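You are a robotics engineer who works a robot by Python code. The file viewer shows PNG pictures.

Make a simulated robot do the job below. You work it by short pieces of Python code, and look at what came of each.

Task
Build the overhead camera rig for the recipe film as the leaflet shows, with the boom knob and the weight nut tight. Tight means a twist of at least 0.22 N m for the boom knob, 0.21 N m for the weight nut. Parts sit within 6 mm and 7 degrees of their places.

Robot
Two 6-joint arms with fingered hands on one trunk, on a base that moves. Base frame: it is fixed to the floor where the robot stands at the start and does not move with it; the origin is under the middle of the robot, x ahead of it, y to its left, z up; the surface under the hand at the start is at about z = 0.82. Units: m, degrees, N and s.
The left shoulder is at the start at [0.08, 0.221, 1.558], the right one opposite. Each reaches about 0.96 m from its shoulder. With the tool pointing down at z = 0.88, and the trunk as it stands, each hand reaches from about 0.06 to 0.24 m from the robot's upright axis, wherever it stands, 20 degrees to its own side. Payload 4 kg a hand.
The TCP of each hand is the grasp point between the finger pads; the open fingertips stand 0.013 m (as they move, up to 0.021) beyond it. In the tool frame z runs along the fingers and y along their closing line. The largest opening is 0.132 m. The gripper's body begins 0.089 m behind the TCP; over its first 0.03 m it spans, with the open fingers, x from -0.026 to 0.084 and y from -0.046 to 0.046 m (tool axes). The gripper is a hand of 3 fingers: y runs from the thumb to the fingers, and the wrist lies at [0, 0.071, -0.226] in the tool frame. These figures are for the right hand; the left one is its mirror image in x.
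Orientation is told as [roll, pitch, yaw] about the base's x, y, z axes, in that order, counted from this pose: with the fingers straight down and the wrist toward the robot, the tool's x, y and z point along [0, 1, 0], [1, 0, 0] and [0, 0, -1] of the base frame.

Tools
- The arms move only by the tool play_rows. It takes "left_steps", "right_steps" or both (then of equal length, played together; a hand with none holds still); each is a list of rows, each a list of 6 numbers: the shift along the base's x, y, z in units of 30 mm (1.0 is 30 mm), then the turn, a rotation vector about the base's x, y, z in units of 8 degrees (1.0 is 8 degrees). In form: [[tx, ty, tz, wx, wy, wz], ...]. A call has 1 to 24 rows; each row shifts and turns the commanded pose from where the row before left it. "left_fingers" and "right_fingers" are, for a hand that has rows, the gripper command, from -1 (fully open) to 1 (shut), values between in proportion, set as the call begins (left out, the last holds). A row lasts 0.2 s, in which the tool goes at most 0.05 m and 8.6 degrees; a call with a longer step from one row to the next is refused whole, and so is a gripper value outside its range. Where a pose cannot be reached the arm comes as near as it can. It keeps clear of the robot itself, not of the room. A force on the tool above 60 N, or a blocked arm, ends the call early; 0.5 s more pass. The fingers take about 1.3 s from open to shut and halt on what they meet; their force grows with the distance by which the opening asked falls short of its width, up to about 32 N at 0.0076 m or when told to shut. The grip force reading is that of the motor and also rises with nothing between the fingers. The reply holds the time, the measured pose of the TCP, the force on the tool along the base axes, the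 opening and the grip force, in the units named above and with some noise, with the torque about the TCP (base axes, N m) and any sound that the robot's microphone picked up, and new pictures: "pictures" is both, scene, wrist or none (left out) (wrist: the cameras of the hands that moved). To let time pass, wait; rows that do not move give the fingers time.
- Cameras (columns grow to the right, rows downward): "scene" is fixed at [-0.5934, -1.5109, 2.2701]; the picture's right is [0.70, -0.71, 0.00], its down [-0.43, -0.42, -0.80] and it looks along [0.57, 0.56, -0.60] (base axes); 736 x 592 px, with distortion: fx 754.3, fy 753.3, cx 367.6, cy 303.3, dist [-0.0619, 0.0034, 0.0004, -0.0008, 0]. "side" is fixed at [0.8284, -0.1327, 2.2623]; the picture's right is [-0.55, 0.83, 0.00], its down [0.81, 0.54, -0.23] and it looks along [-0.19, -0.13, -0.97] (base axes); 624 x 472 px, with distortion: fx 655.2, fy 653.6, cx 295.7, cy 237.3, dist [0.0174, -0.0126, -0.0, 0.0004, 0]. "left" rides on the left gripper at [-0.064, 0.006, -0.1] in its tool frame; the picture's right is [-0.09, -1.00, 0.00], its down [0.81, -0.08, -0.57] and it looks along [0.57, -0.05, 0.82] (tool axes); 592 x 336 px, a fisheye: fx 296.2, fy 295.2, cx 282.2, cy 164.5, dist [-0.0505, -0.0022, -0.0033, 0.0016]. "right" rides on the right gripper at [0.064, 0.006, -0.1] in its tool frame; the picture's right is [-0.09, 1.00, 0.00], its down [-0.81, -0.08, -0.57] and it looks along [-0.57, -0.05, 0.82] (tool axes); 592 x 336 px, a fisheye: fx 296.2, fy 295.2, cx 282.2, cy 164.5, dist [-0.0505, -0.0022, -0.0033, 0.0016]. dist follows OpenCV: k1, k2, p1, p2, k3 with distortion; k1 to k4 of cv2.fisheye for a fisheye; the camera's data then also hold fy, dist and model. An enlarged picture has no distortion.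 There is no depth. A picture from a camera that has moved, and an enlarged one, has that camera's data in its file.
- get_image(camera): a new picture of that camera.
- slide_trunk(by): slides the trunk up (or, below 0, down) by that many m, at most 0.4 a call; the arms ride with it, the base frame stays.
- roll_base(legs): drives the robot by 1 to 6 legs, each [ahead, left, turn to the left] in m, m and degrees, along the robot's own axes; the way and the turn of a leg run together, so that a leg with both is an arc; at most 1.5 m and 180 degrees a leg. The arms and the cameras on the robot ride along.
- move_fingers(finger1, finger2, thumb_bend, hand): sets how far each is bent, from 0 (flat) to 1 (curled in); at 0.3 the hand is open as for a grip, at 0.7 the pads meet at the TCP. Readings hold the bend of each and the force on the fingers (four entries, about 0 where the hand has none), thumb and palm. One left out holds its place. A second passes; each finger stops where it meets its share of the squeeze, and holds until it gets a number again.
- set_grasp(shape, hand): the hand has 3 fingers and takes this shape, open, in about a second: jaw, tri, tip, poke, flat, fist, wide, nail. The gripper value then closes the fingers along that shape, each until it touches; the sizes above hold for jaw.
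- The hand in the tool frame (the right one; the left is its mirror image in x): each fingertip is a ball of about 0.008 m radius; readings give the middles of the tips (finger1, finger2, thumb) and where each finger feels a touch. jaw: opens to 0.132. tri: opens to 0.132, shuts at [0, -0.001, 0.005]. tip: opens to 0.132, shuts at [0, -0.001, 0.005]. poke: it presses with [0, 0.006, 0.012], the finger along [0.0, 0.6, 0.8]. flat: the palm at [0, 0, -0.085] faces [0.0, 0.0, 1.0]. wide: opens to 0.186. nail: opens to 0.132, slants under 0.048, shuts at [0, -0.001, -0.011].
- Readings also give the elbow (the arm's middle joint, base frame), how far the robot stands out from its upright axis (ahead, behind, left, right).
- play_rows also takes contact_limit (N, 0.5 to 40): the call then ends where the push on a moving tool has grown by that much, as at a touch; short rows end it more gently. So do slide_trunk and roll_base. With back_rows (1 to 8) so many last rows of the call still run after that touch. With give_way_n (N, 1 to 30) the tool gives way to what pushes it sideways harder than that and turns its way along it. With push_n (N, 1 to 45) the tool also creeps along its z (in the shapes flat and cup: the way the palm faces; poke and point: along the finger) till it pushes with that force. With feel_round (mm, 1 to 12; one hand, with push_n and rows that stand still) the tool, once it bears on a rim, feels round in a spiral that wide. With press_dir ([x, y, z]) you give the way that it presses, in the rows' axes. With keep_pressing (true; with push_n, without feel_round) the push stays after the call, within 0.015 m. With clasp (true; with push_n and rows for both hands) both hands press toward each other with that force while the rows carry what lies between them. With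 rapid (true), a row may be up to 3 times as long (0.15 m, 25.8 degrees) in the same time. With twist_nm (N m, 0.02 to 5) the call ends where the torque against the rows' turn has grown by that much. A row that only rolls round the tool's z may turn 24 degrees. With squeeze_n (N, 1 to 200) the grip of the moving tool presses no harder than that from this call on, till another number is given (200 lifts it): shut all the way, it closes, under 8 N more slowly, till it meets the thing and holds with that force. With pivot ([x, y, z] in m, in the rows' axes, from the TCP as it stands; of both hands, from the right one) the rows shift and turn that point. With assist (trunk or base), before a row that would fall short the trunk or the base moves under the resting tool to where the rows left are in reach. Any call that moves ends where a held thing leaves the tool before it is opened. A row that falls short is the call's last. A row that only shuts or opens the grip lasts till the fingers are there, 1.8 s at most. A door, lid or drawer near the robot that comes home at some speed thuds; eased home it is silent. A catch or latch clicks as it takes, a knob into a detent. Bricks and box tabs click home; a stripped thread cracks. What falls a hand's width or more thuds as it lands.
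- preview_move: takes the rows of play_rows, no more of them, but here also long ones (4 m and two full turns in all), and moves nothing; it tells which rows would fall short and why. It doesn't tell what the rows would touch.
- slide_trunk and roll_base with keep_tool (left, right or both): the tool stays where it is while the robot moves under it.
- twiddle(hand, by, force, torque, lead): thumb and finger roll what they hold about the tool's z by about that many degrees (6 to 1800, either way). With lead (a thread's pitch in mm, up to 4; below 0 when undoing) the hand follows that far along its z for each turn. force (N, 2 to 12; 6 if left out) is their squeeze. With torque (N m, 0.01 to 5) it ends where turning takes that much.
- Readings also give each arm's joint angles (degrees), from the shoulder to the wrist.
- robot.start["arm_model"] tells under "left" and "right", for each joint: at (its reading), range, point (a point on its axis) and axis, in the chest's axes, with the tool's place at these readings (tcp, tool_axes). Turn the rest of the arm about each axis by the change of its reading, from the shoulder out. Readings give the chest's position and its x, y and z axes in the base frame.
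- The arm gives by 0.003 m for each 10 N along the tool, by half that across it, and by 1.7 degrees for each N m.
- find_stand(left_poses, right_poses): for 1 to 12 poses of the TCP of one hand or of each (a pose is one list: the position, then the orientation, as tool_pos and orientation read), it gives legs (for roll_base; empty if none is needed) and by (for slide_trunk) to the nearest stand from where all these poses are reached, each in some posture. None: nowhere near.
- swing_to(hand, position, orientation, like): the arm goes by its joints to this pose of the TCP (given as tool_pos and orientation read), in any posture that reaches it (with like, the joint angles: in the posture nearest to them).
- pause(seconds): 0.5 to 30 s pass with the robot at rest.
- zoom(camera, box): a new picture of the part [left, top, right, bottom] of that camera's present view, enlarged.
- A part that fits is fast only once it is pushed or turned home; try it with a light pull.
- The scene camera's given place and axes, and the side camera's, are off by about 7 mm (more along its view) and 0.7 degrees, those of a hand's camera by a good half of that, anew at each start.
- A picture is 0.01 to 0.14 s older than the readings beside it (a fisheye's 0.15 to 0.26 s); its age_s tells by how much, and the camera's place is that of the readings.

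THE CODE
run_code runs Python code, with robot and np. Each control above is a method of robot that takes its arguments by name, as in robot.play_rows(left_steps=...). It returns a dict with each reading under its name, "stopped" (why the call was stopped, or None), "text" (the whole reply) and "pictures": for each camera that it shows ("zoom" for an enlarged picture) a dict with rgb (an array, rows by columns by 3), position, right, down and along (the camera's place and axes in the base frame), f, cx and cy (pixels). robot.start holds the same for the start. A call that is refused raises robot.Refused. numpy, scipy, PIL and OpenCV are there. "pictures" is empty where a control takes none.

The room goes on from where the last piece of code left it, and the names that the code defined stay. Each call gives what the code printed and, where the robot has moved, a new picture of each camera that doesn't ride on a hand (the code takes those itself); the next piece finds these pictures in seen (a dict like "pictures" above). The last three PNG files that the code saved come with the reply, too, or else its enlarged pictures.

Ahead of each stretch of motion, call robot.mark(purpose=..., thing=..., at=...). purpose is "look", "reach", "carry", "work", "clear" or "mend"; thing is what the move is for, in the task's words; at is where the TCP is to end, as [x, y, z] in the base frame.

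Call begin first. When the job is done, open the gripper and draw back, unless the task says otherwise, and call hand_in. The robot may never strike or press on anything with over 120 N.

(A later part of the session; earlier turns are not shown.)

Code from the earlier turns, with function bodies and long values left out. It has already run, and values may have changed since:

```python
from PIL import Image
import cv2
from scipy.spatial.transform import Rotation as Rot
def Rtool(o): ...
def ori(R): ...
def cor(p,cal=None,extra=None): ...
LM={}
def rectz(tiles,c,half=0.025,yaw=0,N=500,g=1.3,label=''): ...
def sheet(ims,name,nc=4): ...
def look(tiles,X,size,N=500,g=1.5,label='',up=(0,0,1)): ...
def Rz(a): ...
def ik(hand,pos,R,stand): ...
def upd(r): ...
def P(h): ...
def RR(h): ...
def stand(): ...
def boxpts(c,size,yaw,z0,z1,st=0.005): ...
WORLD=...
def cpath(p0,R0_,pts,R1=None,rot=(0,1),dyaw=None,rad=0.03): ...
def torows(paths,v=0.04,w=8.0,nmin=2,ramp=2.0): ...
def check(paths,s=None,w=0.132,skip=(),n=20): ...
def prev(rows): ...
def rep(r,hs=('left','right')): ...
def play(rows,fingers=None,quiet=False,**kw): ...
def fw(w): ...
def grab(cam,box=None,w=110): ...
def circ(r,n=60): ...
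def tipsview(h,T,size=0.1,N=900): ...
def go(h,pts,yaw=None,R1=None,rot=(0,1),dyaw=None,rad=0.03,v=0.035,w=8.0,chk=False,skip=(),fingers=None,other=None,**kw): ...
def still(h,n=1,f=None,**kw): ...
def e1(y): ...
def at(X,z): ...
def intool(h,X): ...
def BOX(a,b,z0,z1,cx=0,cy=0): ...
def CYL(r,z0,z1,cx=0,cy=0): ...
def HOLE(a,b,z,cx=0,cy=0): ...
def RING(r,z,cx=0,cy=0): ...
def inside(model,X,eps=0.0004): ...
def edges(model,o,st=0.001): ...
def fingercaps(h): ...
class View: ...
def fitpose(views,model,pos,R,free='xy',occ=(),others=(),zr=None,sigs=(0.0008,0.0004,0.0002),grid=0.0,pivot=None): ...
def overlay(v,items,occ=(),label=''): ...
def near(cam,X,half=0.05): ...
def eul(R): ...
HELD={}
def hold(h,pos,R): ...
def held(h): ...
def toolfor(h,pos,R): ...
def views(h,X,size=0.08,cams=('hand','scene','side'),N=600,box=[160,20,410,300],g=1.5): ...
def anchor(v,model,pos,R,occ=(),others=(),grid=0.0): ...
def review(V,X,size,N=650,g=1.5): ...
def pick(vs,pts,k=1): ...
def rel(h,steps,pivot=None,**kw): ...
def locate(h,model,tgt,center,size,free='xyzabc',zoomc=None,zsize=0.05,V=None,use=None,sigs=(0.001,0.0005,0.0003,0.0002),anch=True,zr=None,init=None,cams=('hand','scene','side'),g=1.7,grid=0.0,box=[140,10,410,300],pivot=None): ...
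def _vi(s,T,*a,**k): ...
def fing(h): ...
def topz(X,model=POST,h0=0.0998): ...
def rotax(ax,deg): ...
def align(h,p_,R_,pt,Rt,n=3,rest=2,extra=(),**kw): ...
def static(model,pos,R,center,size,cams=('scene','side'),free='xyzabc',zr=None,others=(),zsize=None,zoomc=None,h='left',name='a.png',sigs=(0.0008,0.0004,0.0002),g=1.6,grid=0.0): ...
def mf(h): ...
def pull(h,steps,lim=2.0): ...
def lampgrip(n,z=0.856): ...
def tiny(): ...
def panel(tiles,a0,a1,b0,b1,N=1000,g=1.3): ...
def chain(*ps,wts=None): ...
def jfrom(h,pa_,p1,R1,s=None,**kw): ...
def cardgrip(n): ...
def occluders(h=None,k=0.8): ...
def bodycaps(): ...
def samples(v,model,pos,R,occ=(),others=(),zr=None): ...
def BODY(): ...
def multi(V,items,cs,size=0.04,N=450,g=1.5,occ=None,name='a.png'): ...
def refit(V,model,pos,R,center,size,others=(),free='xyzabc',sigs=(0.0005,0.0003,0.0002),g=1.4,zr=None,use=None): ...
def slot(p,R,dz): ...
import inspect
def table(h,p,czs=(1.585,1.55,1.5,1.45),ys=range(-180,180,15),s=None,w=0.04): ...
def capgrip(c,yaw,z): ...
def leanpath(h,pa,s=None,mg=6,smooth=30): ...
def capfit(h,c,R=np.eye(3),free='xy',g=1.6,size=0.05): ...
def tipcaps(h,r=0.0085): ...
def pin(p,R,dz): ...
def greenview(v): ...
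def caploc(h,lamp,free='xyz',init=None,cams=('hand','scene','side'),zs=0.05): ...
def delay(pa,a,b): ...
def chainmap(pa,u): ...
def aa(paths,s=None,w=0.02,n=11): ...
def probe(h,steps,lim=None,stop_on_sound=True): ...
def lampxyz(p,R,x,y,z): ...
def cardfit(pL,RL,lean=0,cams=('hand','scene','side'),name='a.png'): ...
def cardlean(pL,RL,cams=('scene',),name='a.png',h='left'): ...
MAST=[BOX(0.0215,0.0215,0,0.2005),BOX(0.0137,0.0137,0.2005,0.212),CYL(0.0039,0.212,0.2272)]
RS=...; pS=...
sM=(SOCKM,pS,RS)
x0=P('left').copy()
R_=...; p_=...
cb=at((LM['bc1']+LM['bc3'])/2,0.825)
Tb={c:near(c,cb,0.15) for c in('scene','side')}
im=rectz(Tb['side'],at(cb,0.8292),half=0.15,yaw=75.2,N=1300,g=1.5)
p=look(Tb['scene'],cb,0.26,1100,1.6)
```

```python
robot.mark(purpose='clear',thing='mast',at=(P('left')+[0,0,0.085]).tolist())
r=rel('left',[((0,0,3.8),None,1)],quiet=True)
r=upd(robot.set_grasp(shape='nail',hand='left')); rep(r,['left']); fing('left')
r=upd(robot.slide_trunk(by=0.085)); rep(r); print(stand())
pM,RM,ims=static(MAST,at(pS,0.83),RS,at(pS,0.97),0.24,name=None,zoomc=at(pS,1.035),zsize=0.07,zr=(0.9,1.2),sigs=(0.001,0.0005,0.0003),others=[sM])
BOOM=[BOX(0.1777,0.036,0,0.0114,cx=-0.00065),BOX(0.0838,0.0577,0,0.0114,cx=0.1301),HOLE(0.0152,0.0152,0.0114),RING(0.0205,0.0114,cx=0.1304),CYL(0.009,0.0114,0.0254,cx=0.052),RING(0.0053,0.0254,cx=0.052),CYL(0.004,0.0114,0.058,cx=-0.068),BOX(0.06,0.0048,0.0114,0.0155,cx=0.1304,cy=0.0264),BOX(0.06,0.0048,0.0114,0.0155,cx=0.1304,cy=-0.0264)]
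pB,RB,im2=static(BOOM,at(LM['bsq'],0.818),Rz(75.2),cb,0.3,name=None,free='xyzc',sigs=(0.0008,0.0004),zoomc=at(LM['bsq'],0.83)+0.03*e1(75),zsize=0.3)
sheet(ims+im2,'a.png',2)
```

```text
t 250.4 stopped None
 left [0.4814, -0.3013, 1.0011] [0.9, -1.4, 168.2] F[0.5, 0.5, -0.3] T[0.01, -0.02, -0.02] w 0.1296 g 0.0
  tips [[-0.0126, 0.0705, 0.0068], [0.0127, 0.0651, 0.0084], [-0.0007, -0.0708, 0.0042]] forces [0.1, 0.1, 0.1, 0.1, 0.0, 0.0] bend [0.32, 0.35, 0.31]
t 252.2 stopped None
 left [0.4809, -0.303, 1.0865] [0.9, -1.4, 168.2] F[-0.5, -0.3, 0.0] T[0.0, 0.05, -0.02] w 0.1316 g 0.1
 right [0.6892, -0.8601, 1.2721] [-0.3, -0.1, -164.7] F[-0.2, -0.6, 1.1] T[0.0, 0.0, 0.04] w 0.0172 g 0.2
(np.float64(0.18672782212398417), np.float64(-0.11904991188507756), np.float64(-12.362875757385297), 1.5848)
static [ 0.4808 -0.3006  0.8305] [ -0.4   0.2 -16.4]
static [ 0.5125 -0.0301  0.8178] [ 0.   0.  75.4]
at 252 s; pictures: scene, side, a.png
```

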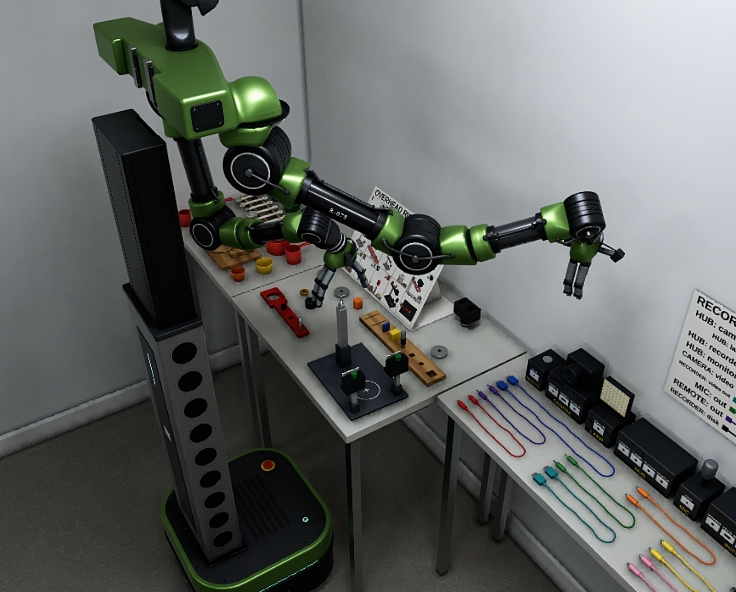

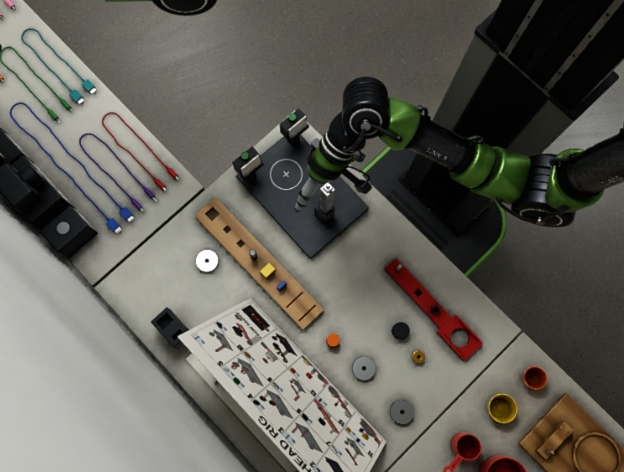

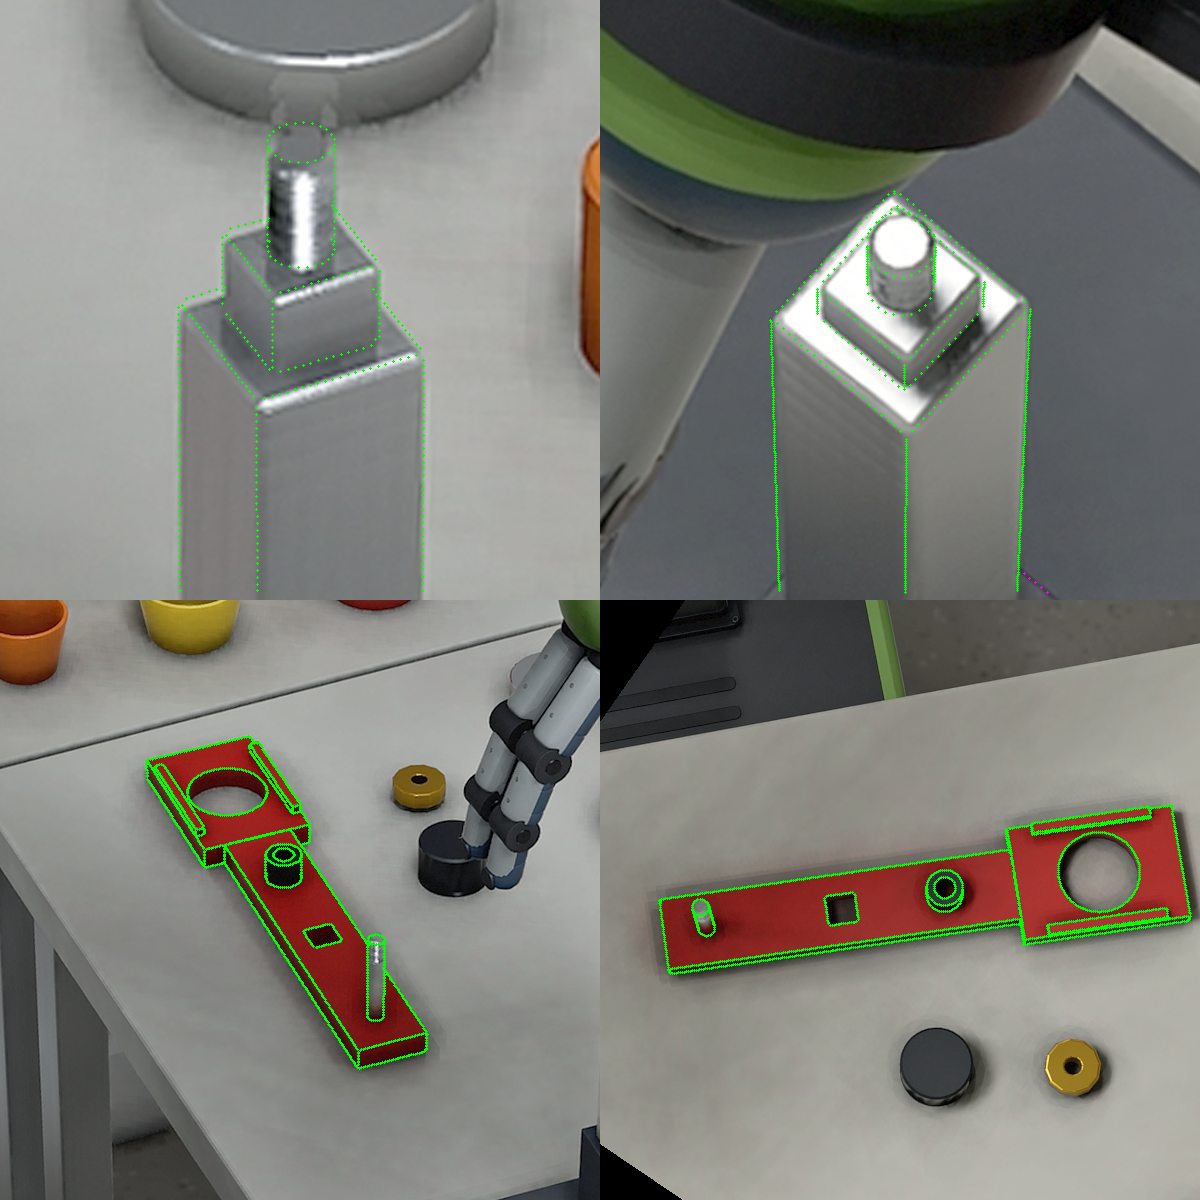

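```python
WORLD['mast']=np.vstack([boxpts(pM[:2],(0.022,0.022),-15,0.895,1.031),boxpts(pM[:2],(0.01,0.01),-15,1.031,1.058)])
XG=0.034; YB=75.4-90
gB=pB+RB@[XG,0,0]
hB=at(gB,0.878)
s=stand(); sh=np.array([s[0],s[1],0])+Rz(s[2])@np.array([0.079,0.221,0]); u_=(hB-sh)*[1,1,0]; u_/=np.linalg.norm(u_); axB=np.cross(u_,[0,0,1.])
RhB=rotax(axB,6)@Rtool([0,0,YB]); print(ik('left',hB,RhB,s),ori(RhB), ik('left',at(gB,0.823),Rtool([0,0,YB]),s))
pa=cpath(P('left'),RR('left'),[P('left')+[0.012,0.06,0.003],[0.53,-0.07,0.94],hB],RhB,rot=(0.05,1),dyaw=YB+360-168.2,rad=[0.04,0.06])
pa=leanpath('left',pa,mg=4)
check({'left':pa},w=0.09); print([np.round(pa[i][0],3).tolist()+np.round(ori(pa[i][1])).tolist() for i in range(0,len(pa),len(pa)//10)])
rows=torows({'left':pa},0.04,8.3); prev(rows); tiny()
```

```text
(array([  -6.35495984,  -14.88647692,   93.67011897,    3.00185388,
       -112.85929599,    4.2333713 ]), np.float64(2.1407040091870186), np.float64(0.5463581358222059)) [ -0.58508431  -5.97150875 -14.56948264] (array([  -6.4738566 ,   -7.64186083,   76.18696002,    2.87045664,
       -108.61650207,    4.16640863]), np.float64(6.383497930535611), np.float64(0.6114097500411293))
lean max 15.9
left clear (0.044, 'tip', 'mast', 0) margin 2.1 Dmax 0.546 zmin 0.878 maxjump 13.0 end [  -6.  -15.   94.    3. -113.    4.]
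arm-arm 0.165
[[0.481, -0.303, 1.086, 1.0, -1.0, 168.0], [0.488, -0.265, 1.087, 1.0, -1.0, 170.0], [0.496, -0.23, 1.075, 1.0, -2.0, -180.0], [0.502, -0.2, 1.052, 2.0, -2.0, -161.0], [0.508, -0.171, 1.027, 8.0, -3.0, -138.0], [0.514, -0.142, 1.003, 12.0, -10.0, -112.0], [0.521, -0.114, 0.978, 10.0, -16.0, -84.0], [0.525, -0.085, 0.953, 5.0, -20.0, -58.0], [0.526, -0.056, 0.928, 0.0, -19.0, -35.0], [0.525, -0.026, 0.903, -2.0, -14.0, -20.0], [0.521, 0.003, 0.878, -1.0, -6.0, -15.0]]
25 rows; every row is in reach
left fingertips at the last pose, as now bent (base frame): [[0.59, -0.027, 0.881], [0.596, -0.004, 0.88], [0.449, 0.022, 0.866]]
at 252 s; pictures: scene, side, t.png
```

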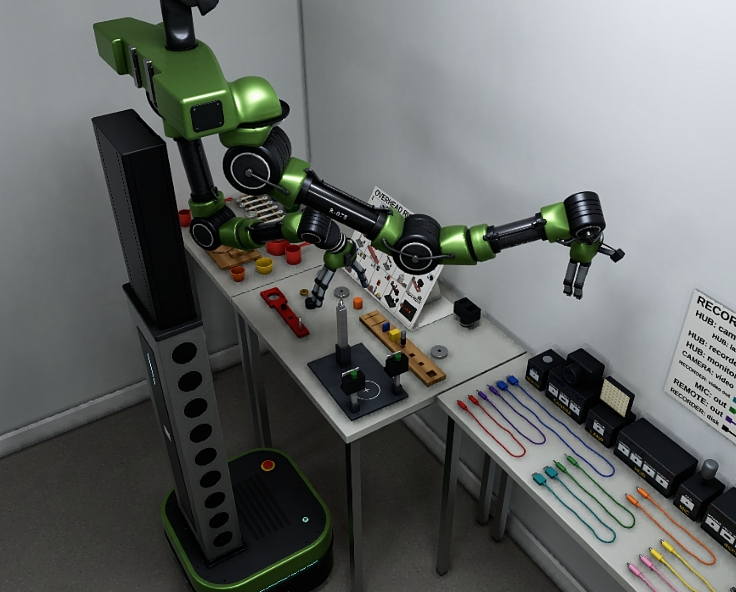

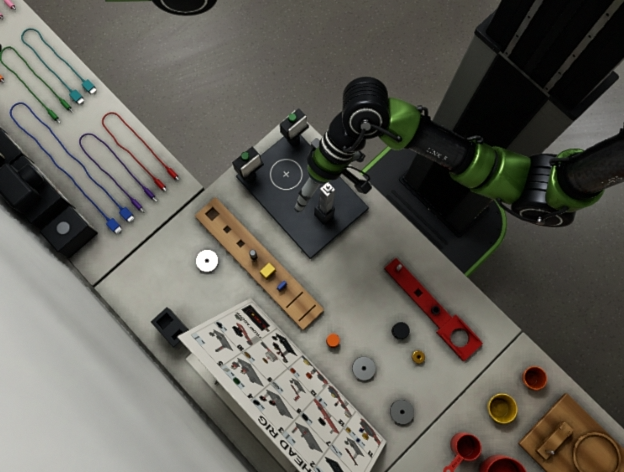

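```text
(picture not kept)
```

```python
rows=torows({'left':pa},0.04,8.5,ramp=1.3); print(len(rows['left']))
robot.mark(purpose='reach',thing='boom',at=hB.tolist())
r=play(rows,fingers={'left':fw(0.046)}); fing('left')
ims=[tipsview('left',near('scene',P('left'),0.09),0.15,N=900), tipsview('left',grab('left',[100,0,480,336]),0.15,N=900)]
sheet(ims,'a.png',2)
```

```text
24
t 257.7 stopped None
 left [0.5203, 0.0035, 0.8791] [-0.8, -5.8, -14.7] F[0.5, 0.4, 0.2] T[0.01, 0.05, 0.0] w 0.0450 g 0.1
 left joints allow a turn about the tool's z of: [170.0, -160.0]
  tips [[-0.0116, 0.0313, -0.0109], [0.0123, 0.0304, -0.0098], [-0.0005, -0.0323, -0.0125]] forces [0.1, 0.0, 0.0, 0.1, 0.0, 0.0] bend [0.6, 0.6, 0.48]
at 258 s; pictures: scene, side, a.png
```

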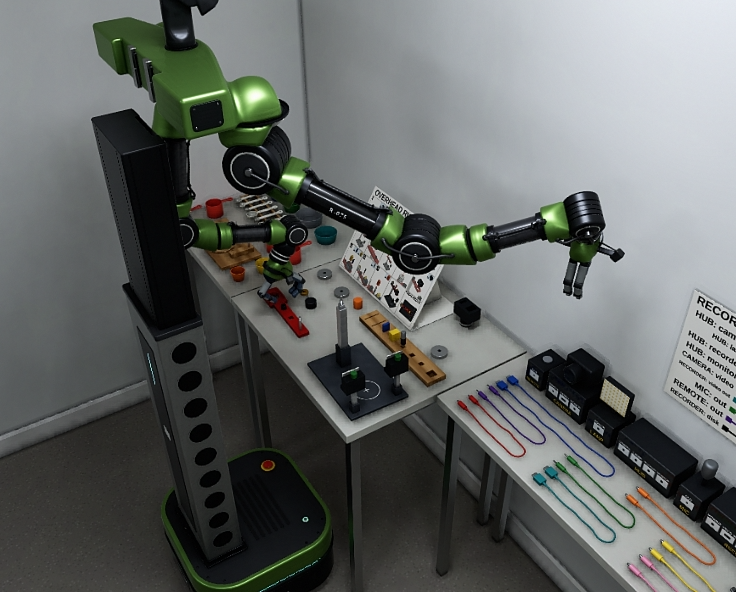

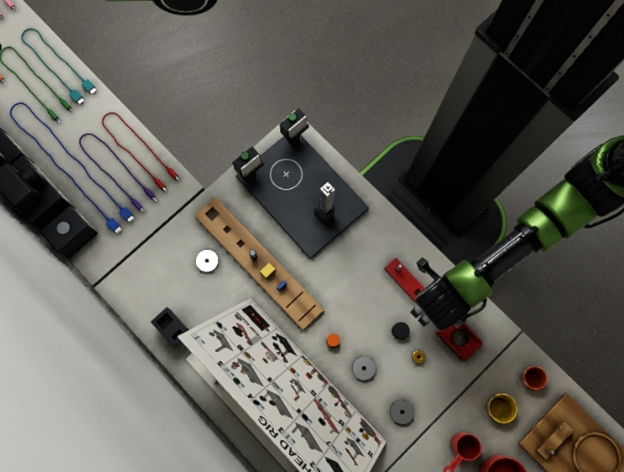

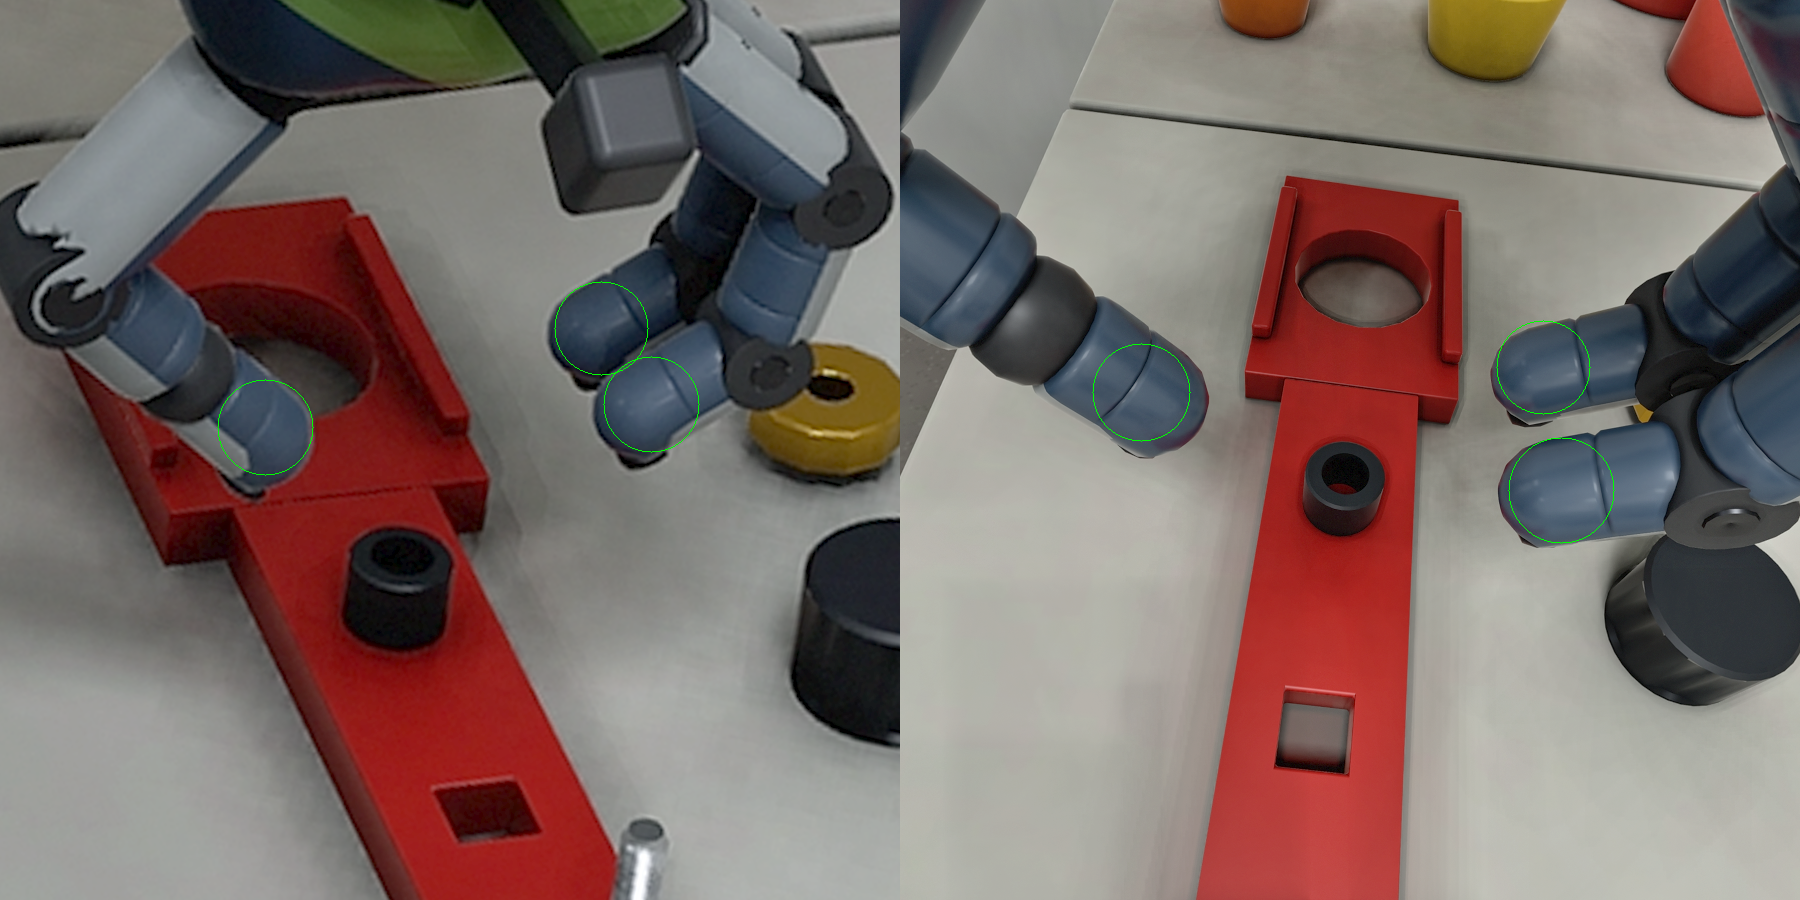

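```python
tB=at(gB+0.0005*e1(YB),0.829)
robot.mark(purpose='reach',thing='boom',at=at(tB,0.821).tolist())
pa=cpath(P('left'),RR('left'),[tB],Rtool([0,0,YB]),rot=(0.15,0.85)); check({'left':pa},w=0.046)
r=play(torows({'left':pa},0.014,3),quiet=True)
r=rel('left',[((0,0,-13),None,10),((0,0,0),None,2)],contact_limit=2.5); fing('left')
ims=[tipsview('left',near('scene',P('left'),0.09),0.13,N=900), tipsview('left',grab('left',[100,0,480,336]),0.13,N=900)]
sheet(ims,'a.png',2)
```

```text
left clear (0.046, 'cam', 'bstud', 200) margin 2.0 Dmax 0.607 zmin 0.829 maxjump 1.0 end [  -7.   -8.   78.    3. -110.    5.]
arm-arm 0.322
t 261.9 stopped stopped in row 10 (left hand): the force on the tool changed by as much as was asked; the commanded pose now lies on the row's line, as far along as the tool got
 left [0.522, 0.0026, 0.8186] [0.4, 0.1, -14.7] F[0.5, 0.0, 3.2] T[0.01, 0.1, 0.0] w 0.0454 g 0.0
 left_touch: [-, -, [-0.0027, -0.0318, -0.0007]] | left joints allow a turn about the tool's z of: [170.0, -160.0] | stopped in row 10 (left hand): the force on the tool changed by as much as was asked; the commanded pose now lies on the row's line, as far along as the tool got
  tips [[-0.0116, 0.0313, -0.0109], [0.0123, 0.0304, -0.0098], [-0.0005, -0.0323, -0.0125]] forces [0.1, 0.1, 0.0, 0.1, 2.2, 0.0] bend [0.6, 0.6, 0.48]
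at 262 s; pictures: scene, side, a.png
```

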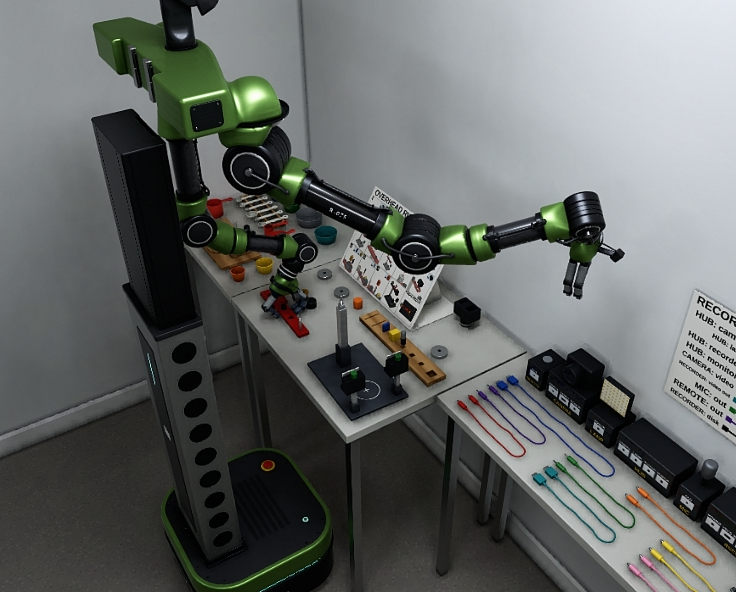

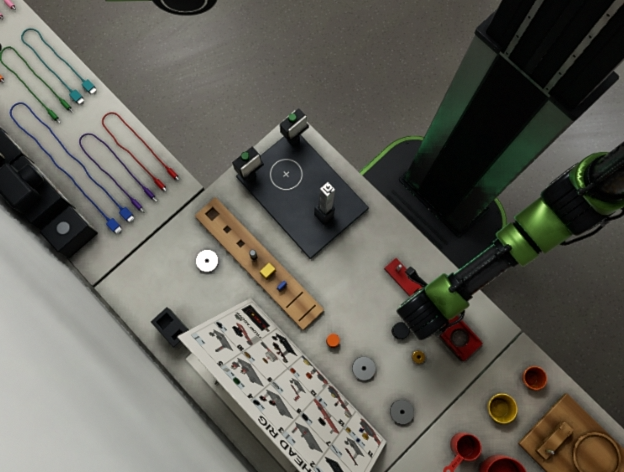

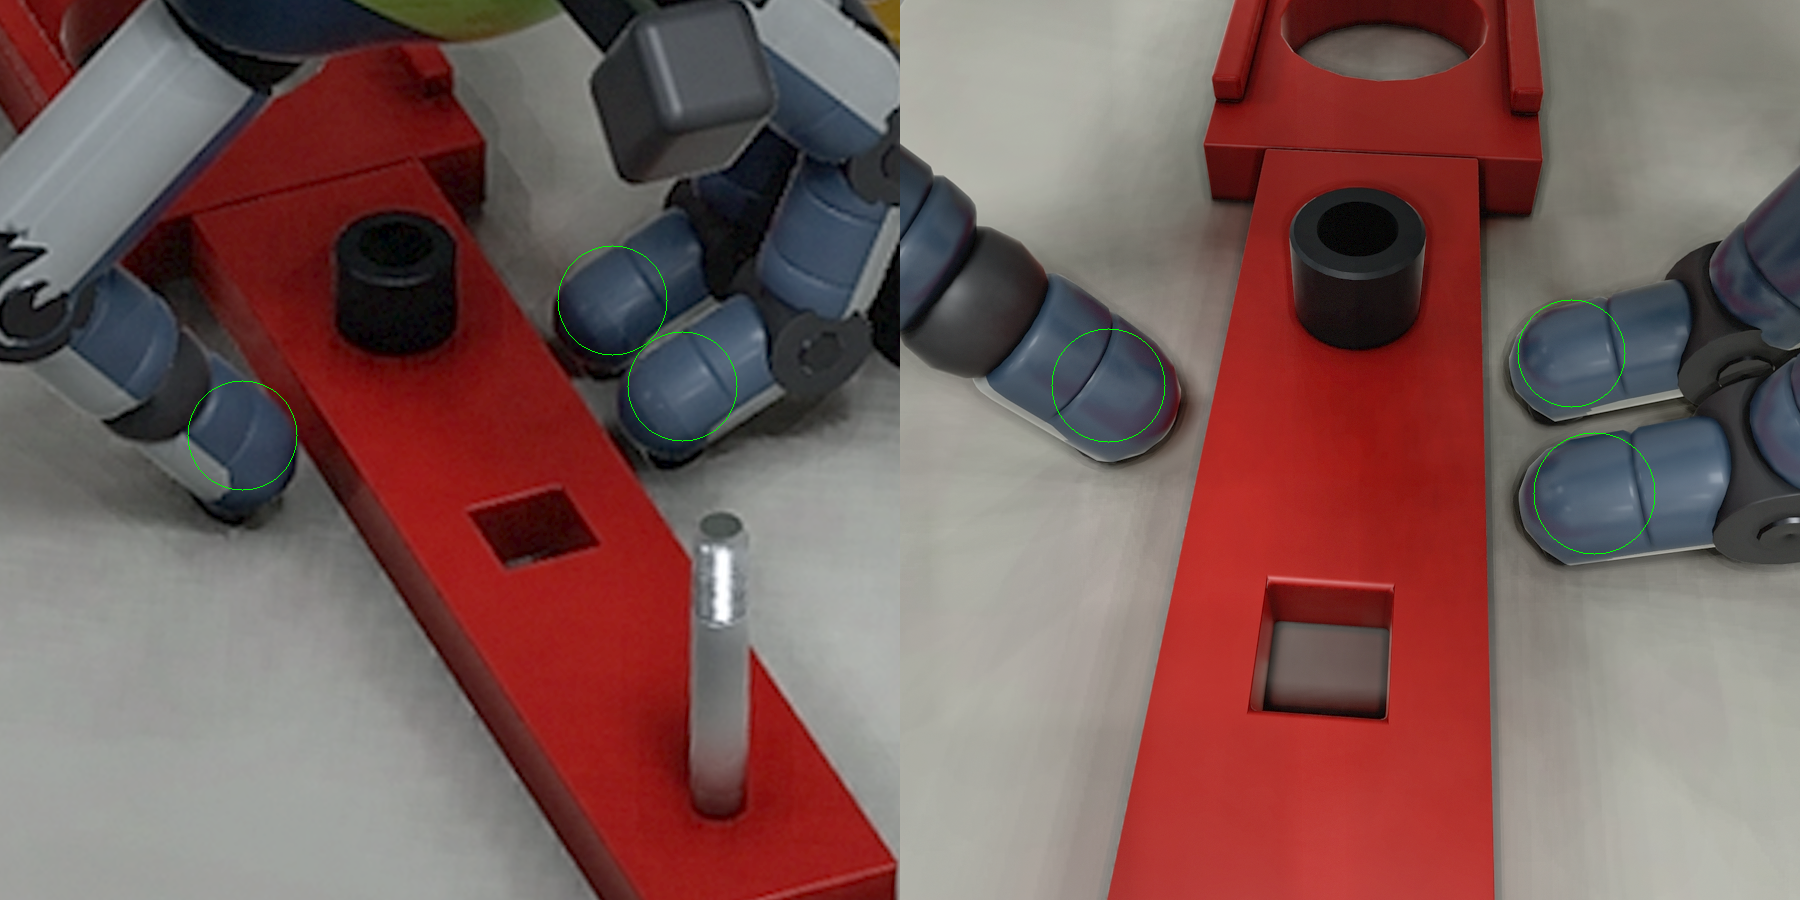

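```python
robot.mark(purpose='reach',thing='boom',at=P('left').tolist())
r=still('left',6,f=1,squeeze_n=15,push_n=3); fing('left')
p_,R_,V=locate('left',BOOM,None,cb,0.3,init=(pB,RB),zoomc=gB+[0,0,0.01],zsize=0.12,sigs=(0.0006,0.0003),use=[1,2],box=[100,0,480,336])
print(np.round((p_-pB)*1000,1),intool('left',p_))
```

```text
t 265.1 stopped None
 left [0.522, 0.0027, 0.8175] [0.4, -0.2, -14.9] F[-0.6, 1.7, 3.7] T[-0.01, -0.01, 0.02] w 0.0330 g 14.9
 left_mean force: [-0.13, 1.57, 2.92] | left_touch: [[-0.0114, 0.0182, -0.0118], [0.0104, 0.0179, -0.0109], [0.0008, -0.0179, -0.0112]] | right_mean force: [-0.1, -0.01, 0.18] | left joints allow a turn about the tool's z of: [170.0, -160.0]
  tips [[-0.0113, 0.0239, -0.011], [0.0118, 0.0246, -0.0108], [0.0011, -0.024, -0.0121]] forces [6.5, 7.3, 0.0, 0.0, 15.7, 0.1] bend [0.65, 0.65, 0.48]
part [ 0.5124 -0.0304  0.8177] [ 0.1 -0.1 75.5]
[-0.  -0.4 -0.1] [-34.48  -0.72  -0.43]
at 265 s; pictures: scene, side, a.png
```

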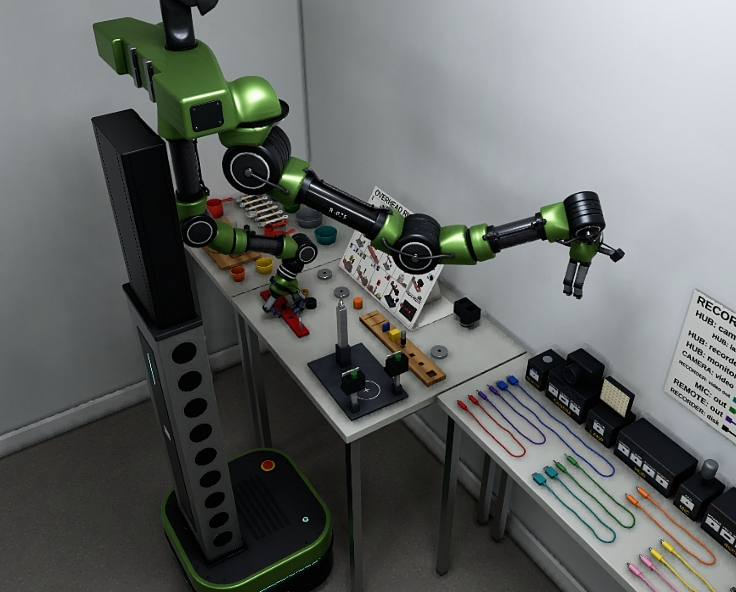

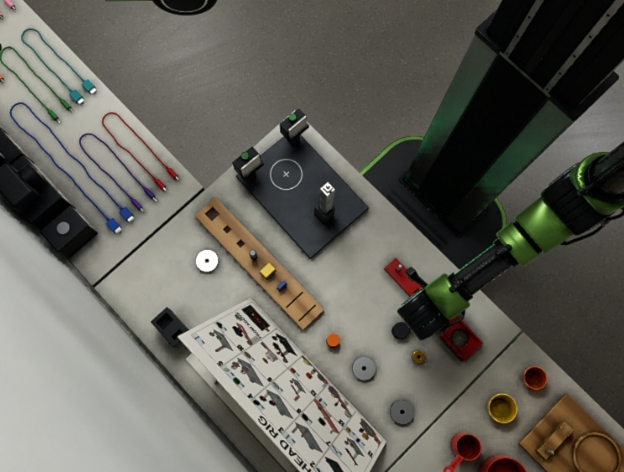

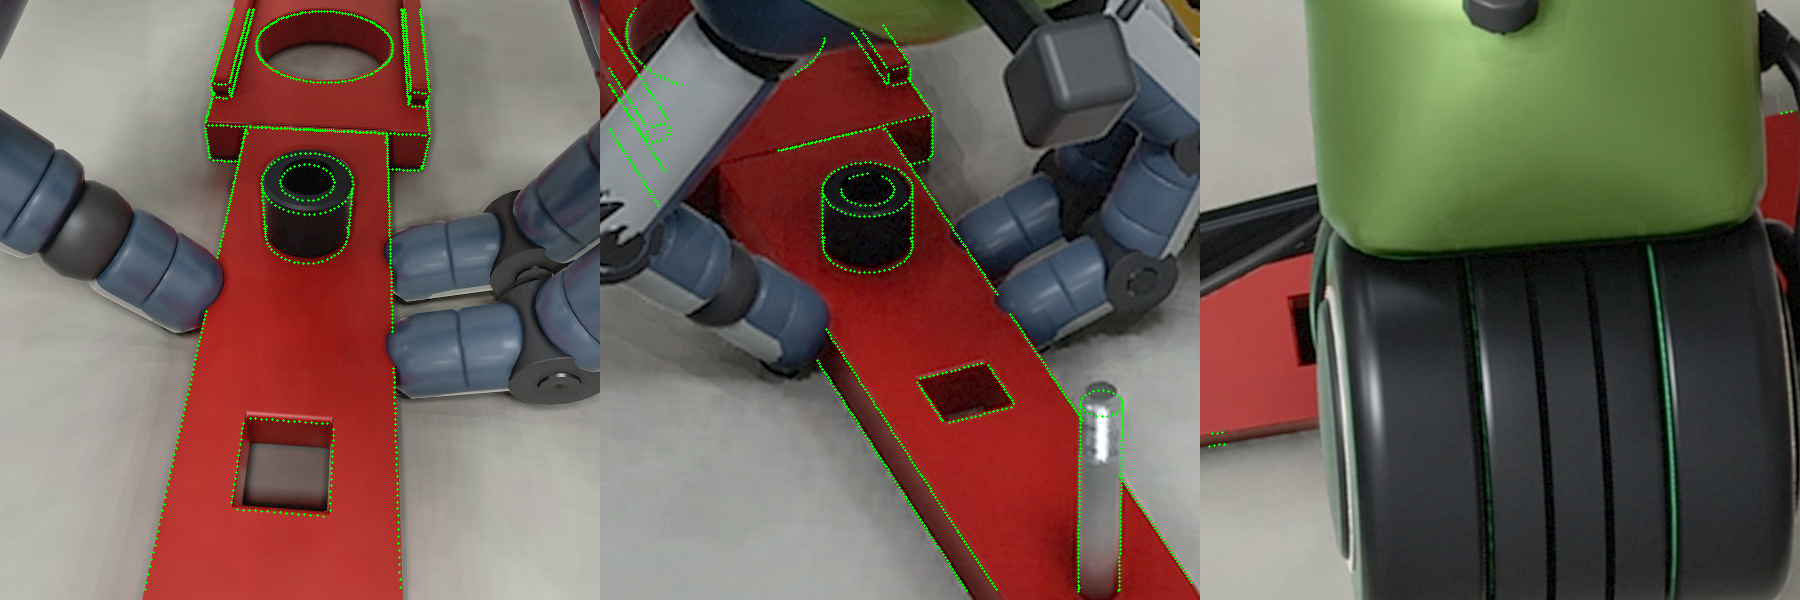

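```python
def handfit(h,model,init,c,size,free='xyzabc',box=[100,0,480,336],pivot=None,sigs=(0.0008,0.0004,0.0002)):
    W=views(h,c,size,('hand',),1000,box=box)
    p,R=fitpose(W,model,init[0],init[1],free,tipcaps(h,0.011),sigs=sigs,pivot=pivot)
    print('in tool',intool(h,p),np.round(np.degrees(Rot.from_matrix(RR(h).T@R@HELD[h][1].T).as_rotvec()),2))
    return p,R,W[0]
ph,Rh,w0=handfit('left',BOOM,held('left'),gB+[0,0,0.01],0.2,pivot=[XG,0,0.01])
robot.mark(purpose='carry',thing='boom',at=[0.473,-0.333,1.06])
r=rel('left',[((0,0,4),None,1),((0,0,10),None,2),((0,0,0),None,4)]); fing('left')
ph,Rh,w1=handfit('left',BOOM,held('left'),gB+[0,0,0.022],0.2,pivot=[XG,0,0.01])
W=views('left',gB+[0,0,0.02],0.27,('scene',),900)
sheet([overlay(w1,[(BOOM,ph,Rh)]),overlay(W[0],[(BOOM,ph,Rh)])],'a.png',2)
```

```text
in tool [-34.61  -0.58  -1.46] [ 0.01 -0.04 -0.09]
t 266.6 stopped None
 left [0.5212, 0.0034, 0.8307] [0.5, 0.0, -14.8] F[-0.2, 0.7, -3.2] T[0.0, -0.01, -0.01] w 0.0318 g 15.2
 left_mean force: [-0.05, 0.24, -3.17] | left_touch: [[-0.0117, 0.0185, -0.0105], [0.0123, 0.0181, -0.0107], [-0.0003, -0.0177, -0.0123]] | right_mean force: [0.3, 0.05, -0.42] | left joints allow a turn about the tool's z of: [170.0, -160.0]
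  tips [[-0.0113, 0.0239, -0.011], [0.0118, 0.0246, -0.0108], [0.0, -0.0236, -0.0121]] forces [6.6, 6.0, 0.1, 0.1, 12.6, 0.0] bend [0.66, 0.65, 0.48]
in tool [-35.7    1.32  -0.54] [ 1.04 -2.17 -0.06]
at 267 s; pictures: scene, side, a.png
```

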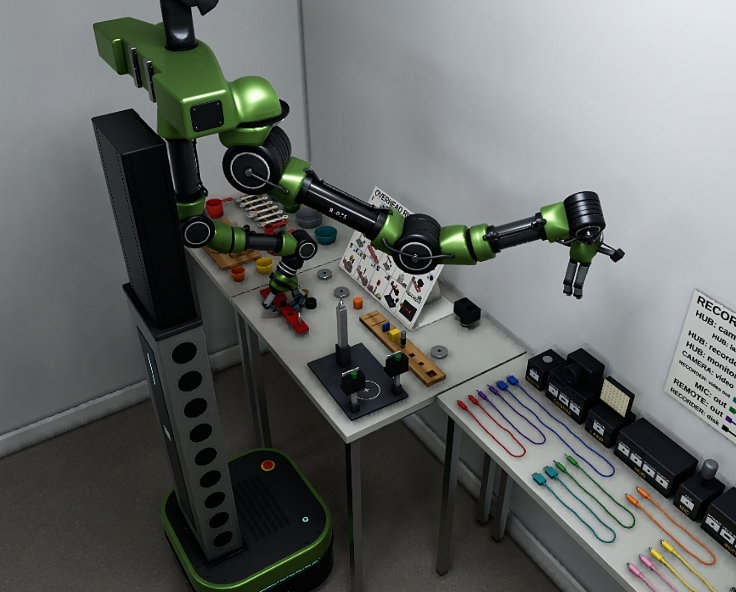

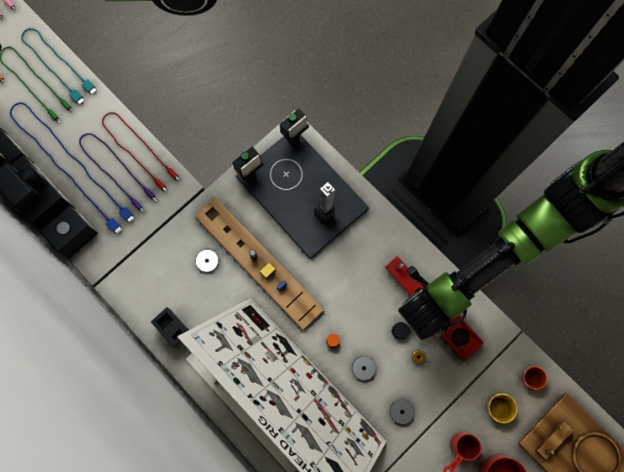

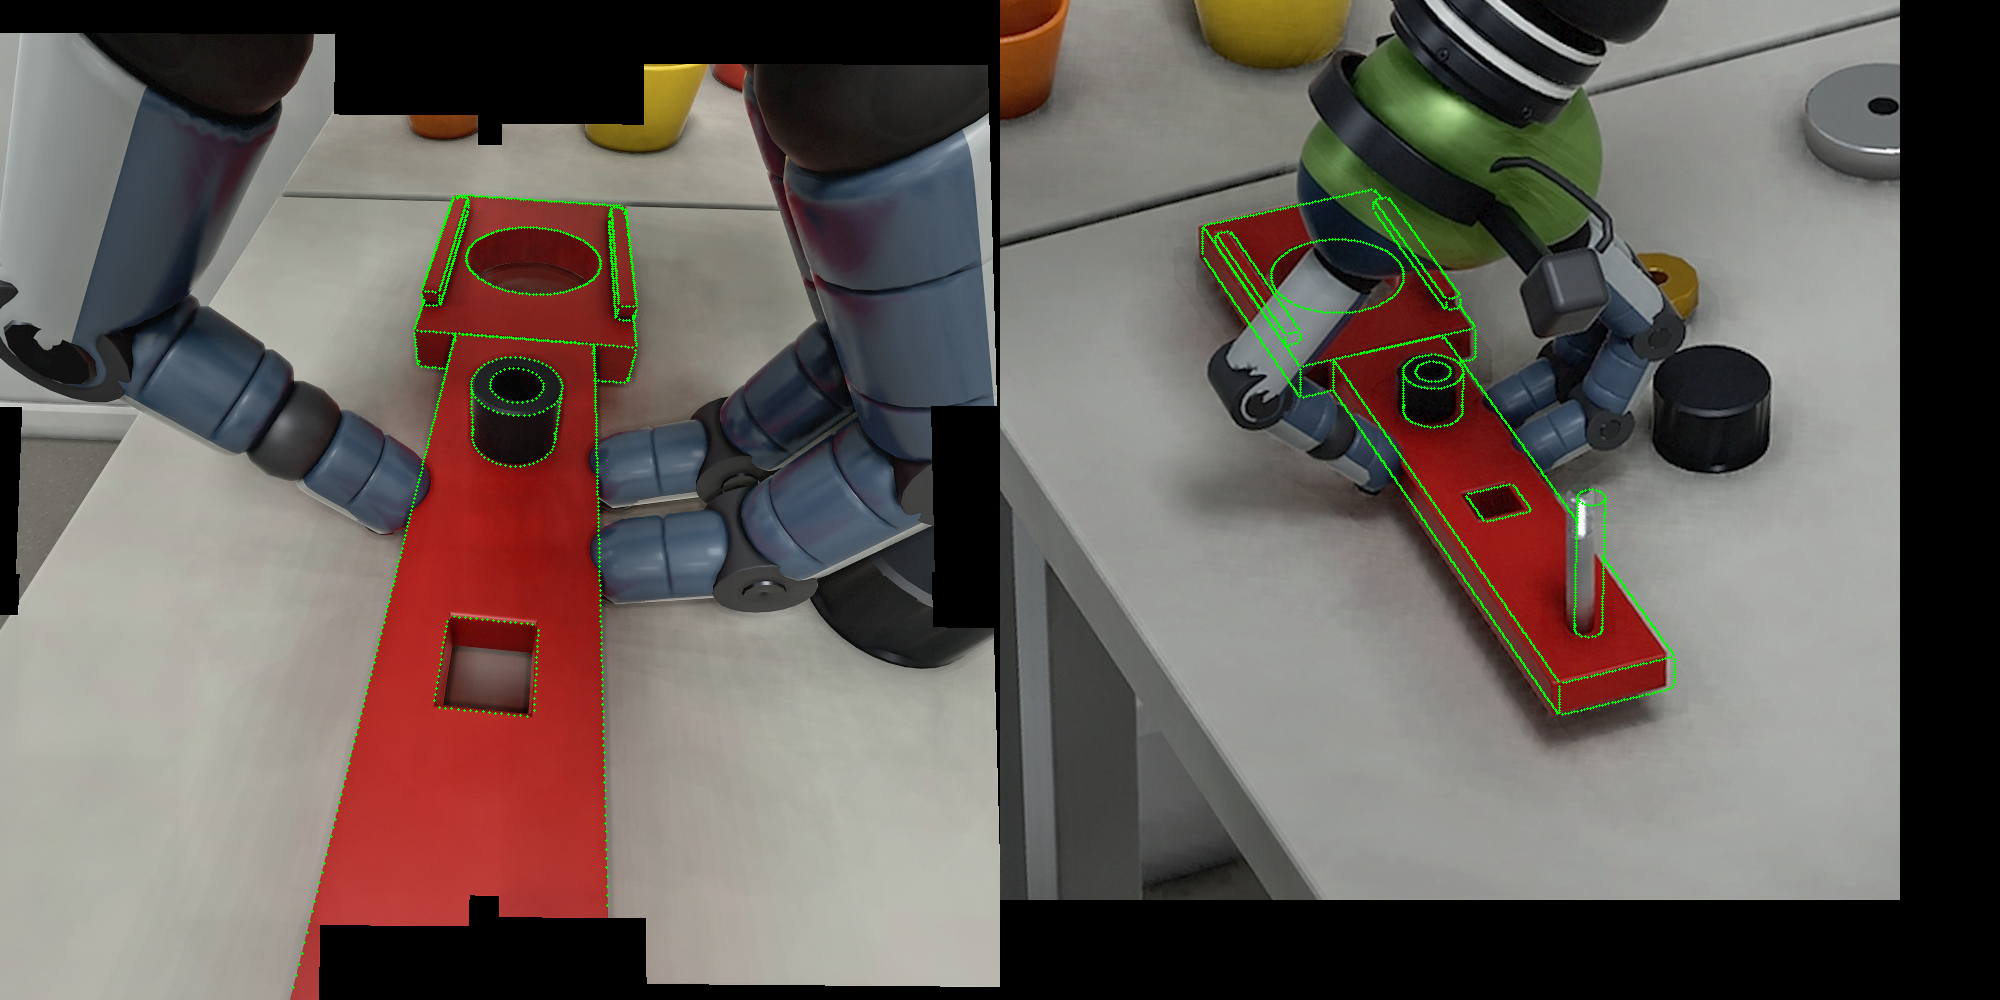

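```python
r=upd(robot.pause(seconds=2)); rep(r,['left']); fing('left')
ph,Rh,w2=handfit('left',BOOM,(ph,Rh),gB+[0,0,0.022],0.2,pivot=[XG,0,0.01])
sheet([overlay(w2,[(BOOM,ph,Rh)])],'a.png',2)
```

```text
t 268.6 stopped None
 left [0.5212, 0.0035, 0.8306] [0.5, -0.1, -14.8] F[0.0, 0.0, -3.3] T[-0.03, -0.06, -0.04] w 0.0318 g 15.0
 left_mean force: [0.18, -0.01, -2.8] | left_touch: [[-0.0122, 0.0172, -0.011], [0.0117, 0.0186, -0.0113], [-0.0001, -0.0181, -0.0122]] | right_mean force: [-0.16, 0.0, -0.15]
  tips [[-0.0122, 0.0234, -0.0105], [0.0118, 0.0246, -0.0108], [0.0, -0.0236, -0.0121]] forces [6.5, 6.1, 0.0, 0.0, 12.6, 0.0] bend [0.66, 0.65, 0.48]
in tool [-35.71   0.89  -0.13] [-0.03 -2.17  0.04]
at 269 s; pictures: scene, side, a.png
```

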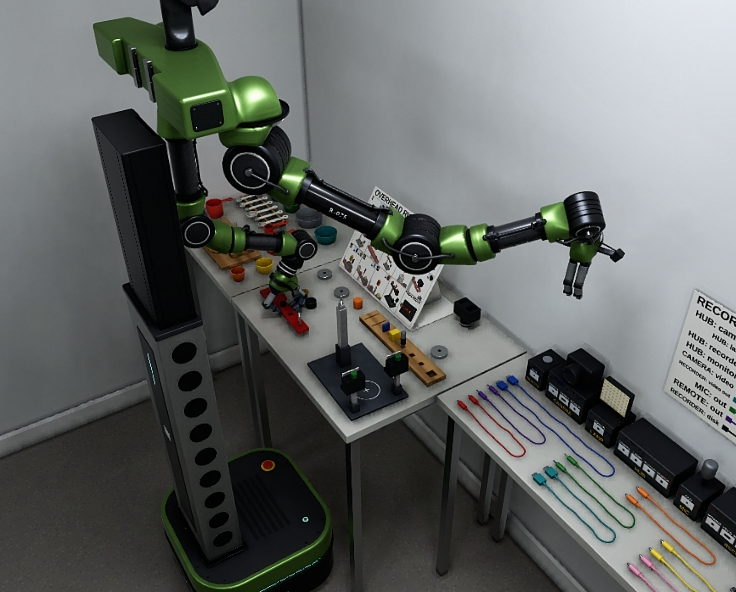

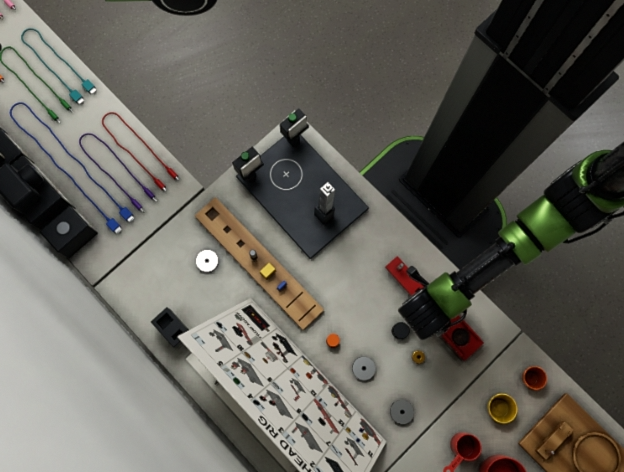

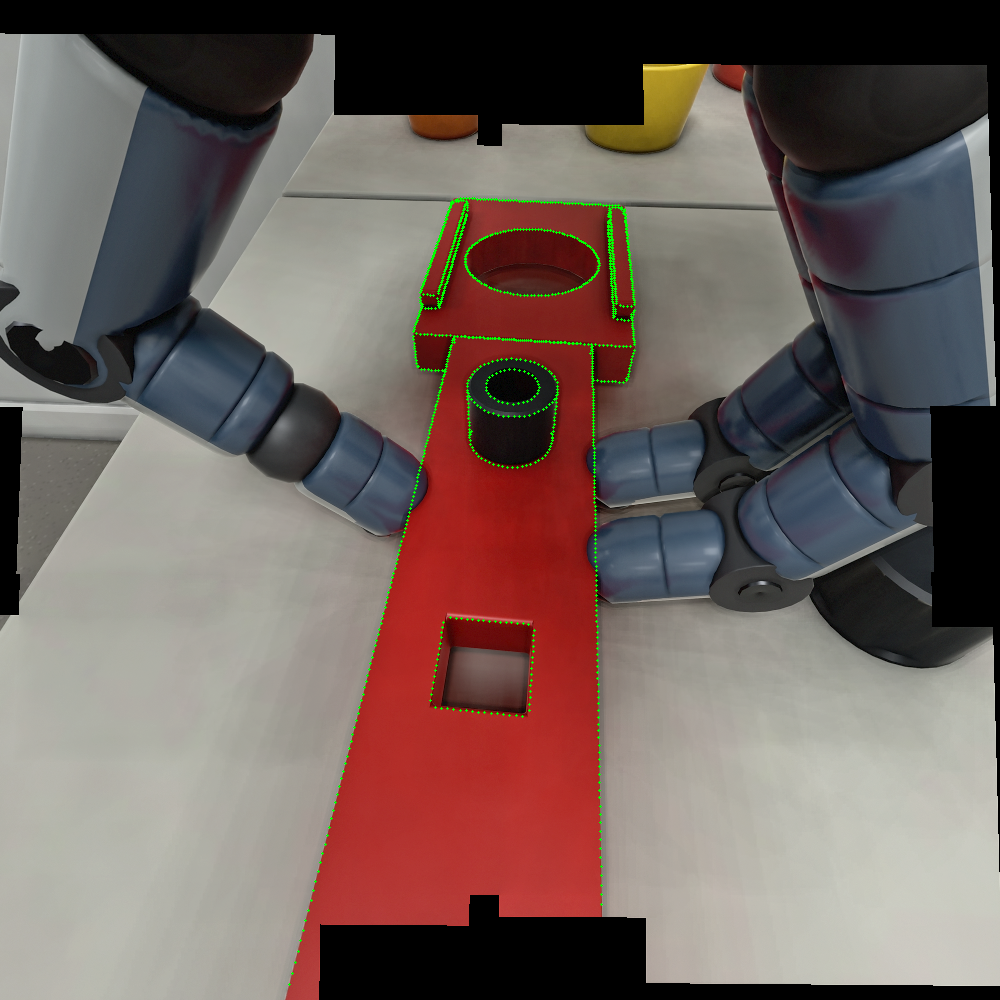

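```python
def toolview(T,c=(0,0,-0.011),size=0.07,N=650):
    t=cor(T[0]); Rt=T[0]['Rt']; p=np.asarray(T[0]['position'])-Rt@np.array([-0.064 if T[0]['cam']=='left' else 0.064,0.006,-0.1])
    return look(T,p+Rt@np.array(c),size,N,1.7,up=-Rt[:,2])['rgb']
A=[toolview(w.T,size=0.075,N=950) for w in(w0,w1,w2)]
g_=[cv2.cvtColor(a,cv2.COLOR_RGB2GRAY) for a in A]
E=[cv2.Canny(cv2.GaussianBlur(a,(0,0),1.5),12,30) for a in A]
o=A[2].copy(); o[E[0]>0]=(0,255,0); o2=A[2].copy(); o2[E[1]>0]=(255,255,0)
sheet([o,o2],'a.png',2)
```

```text
at 269 s; pictures: a.png
```

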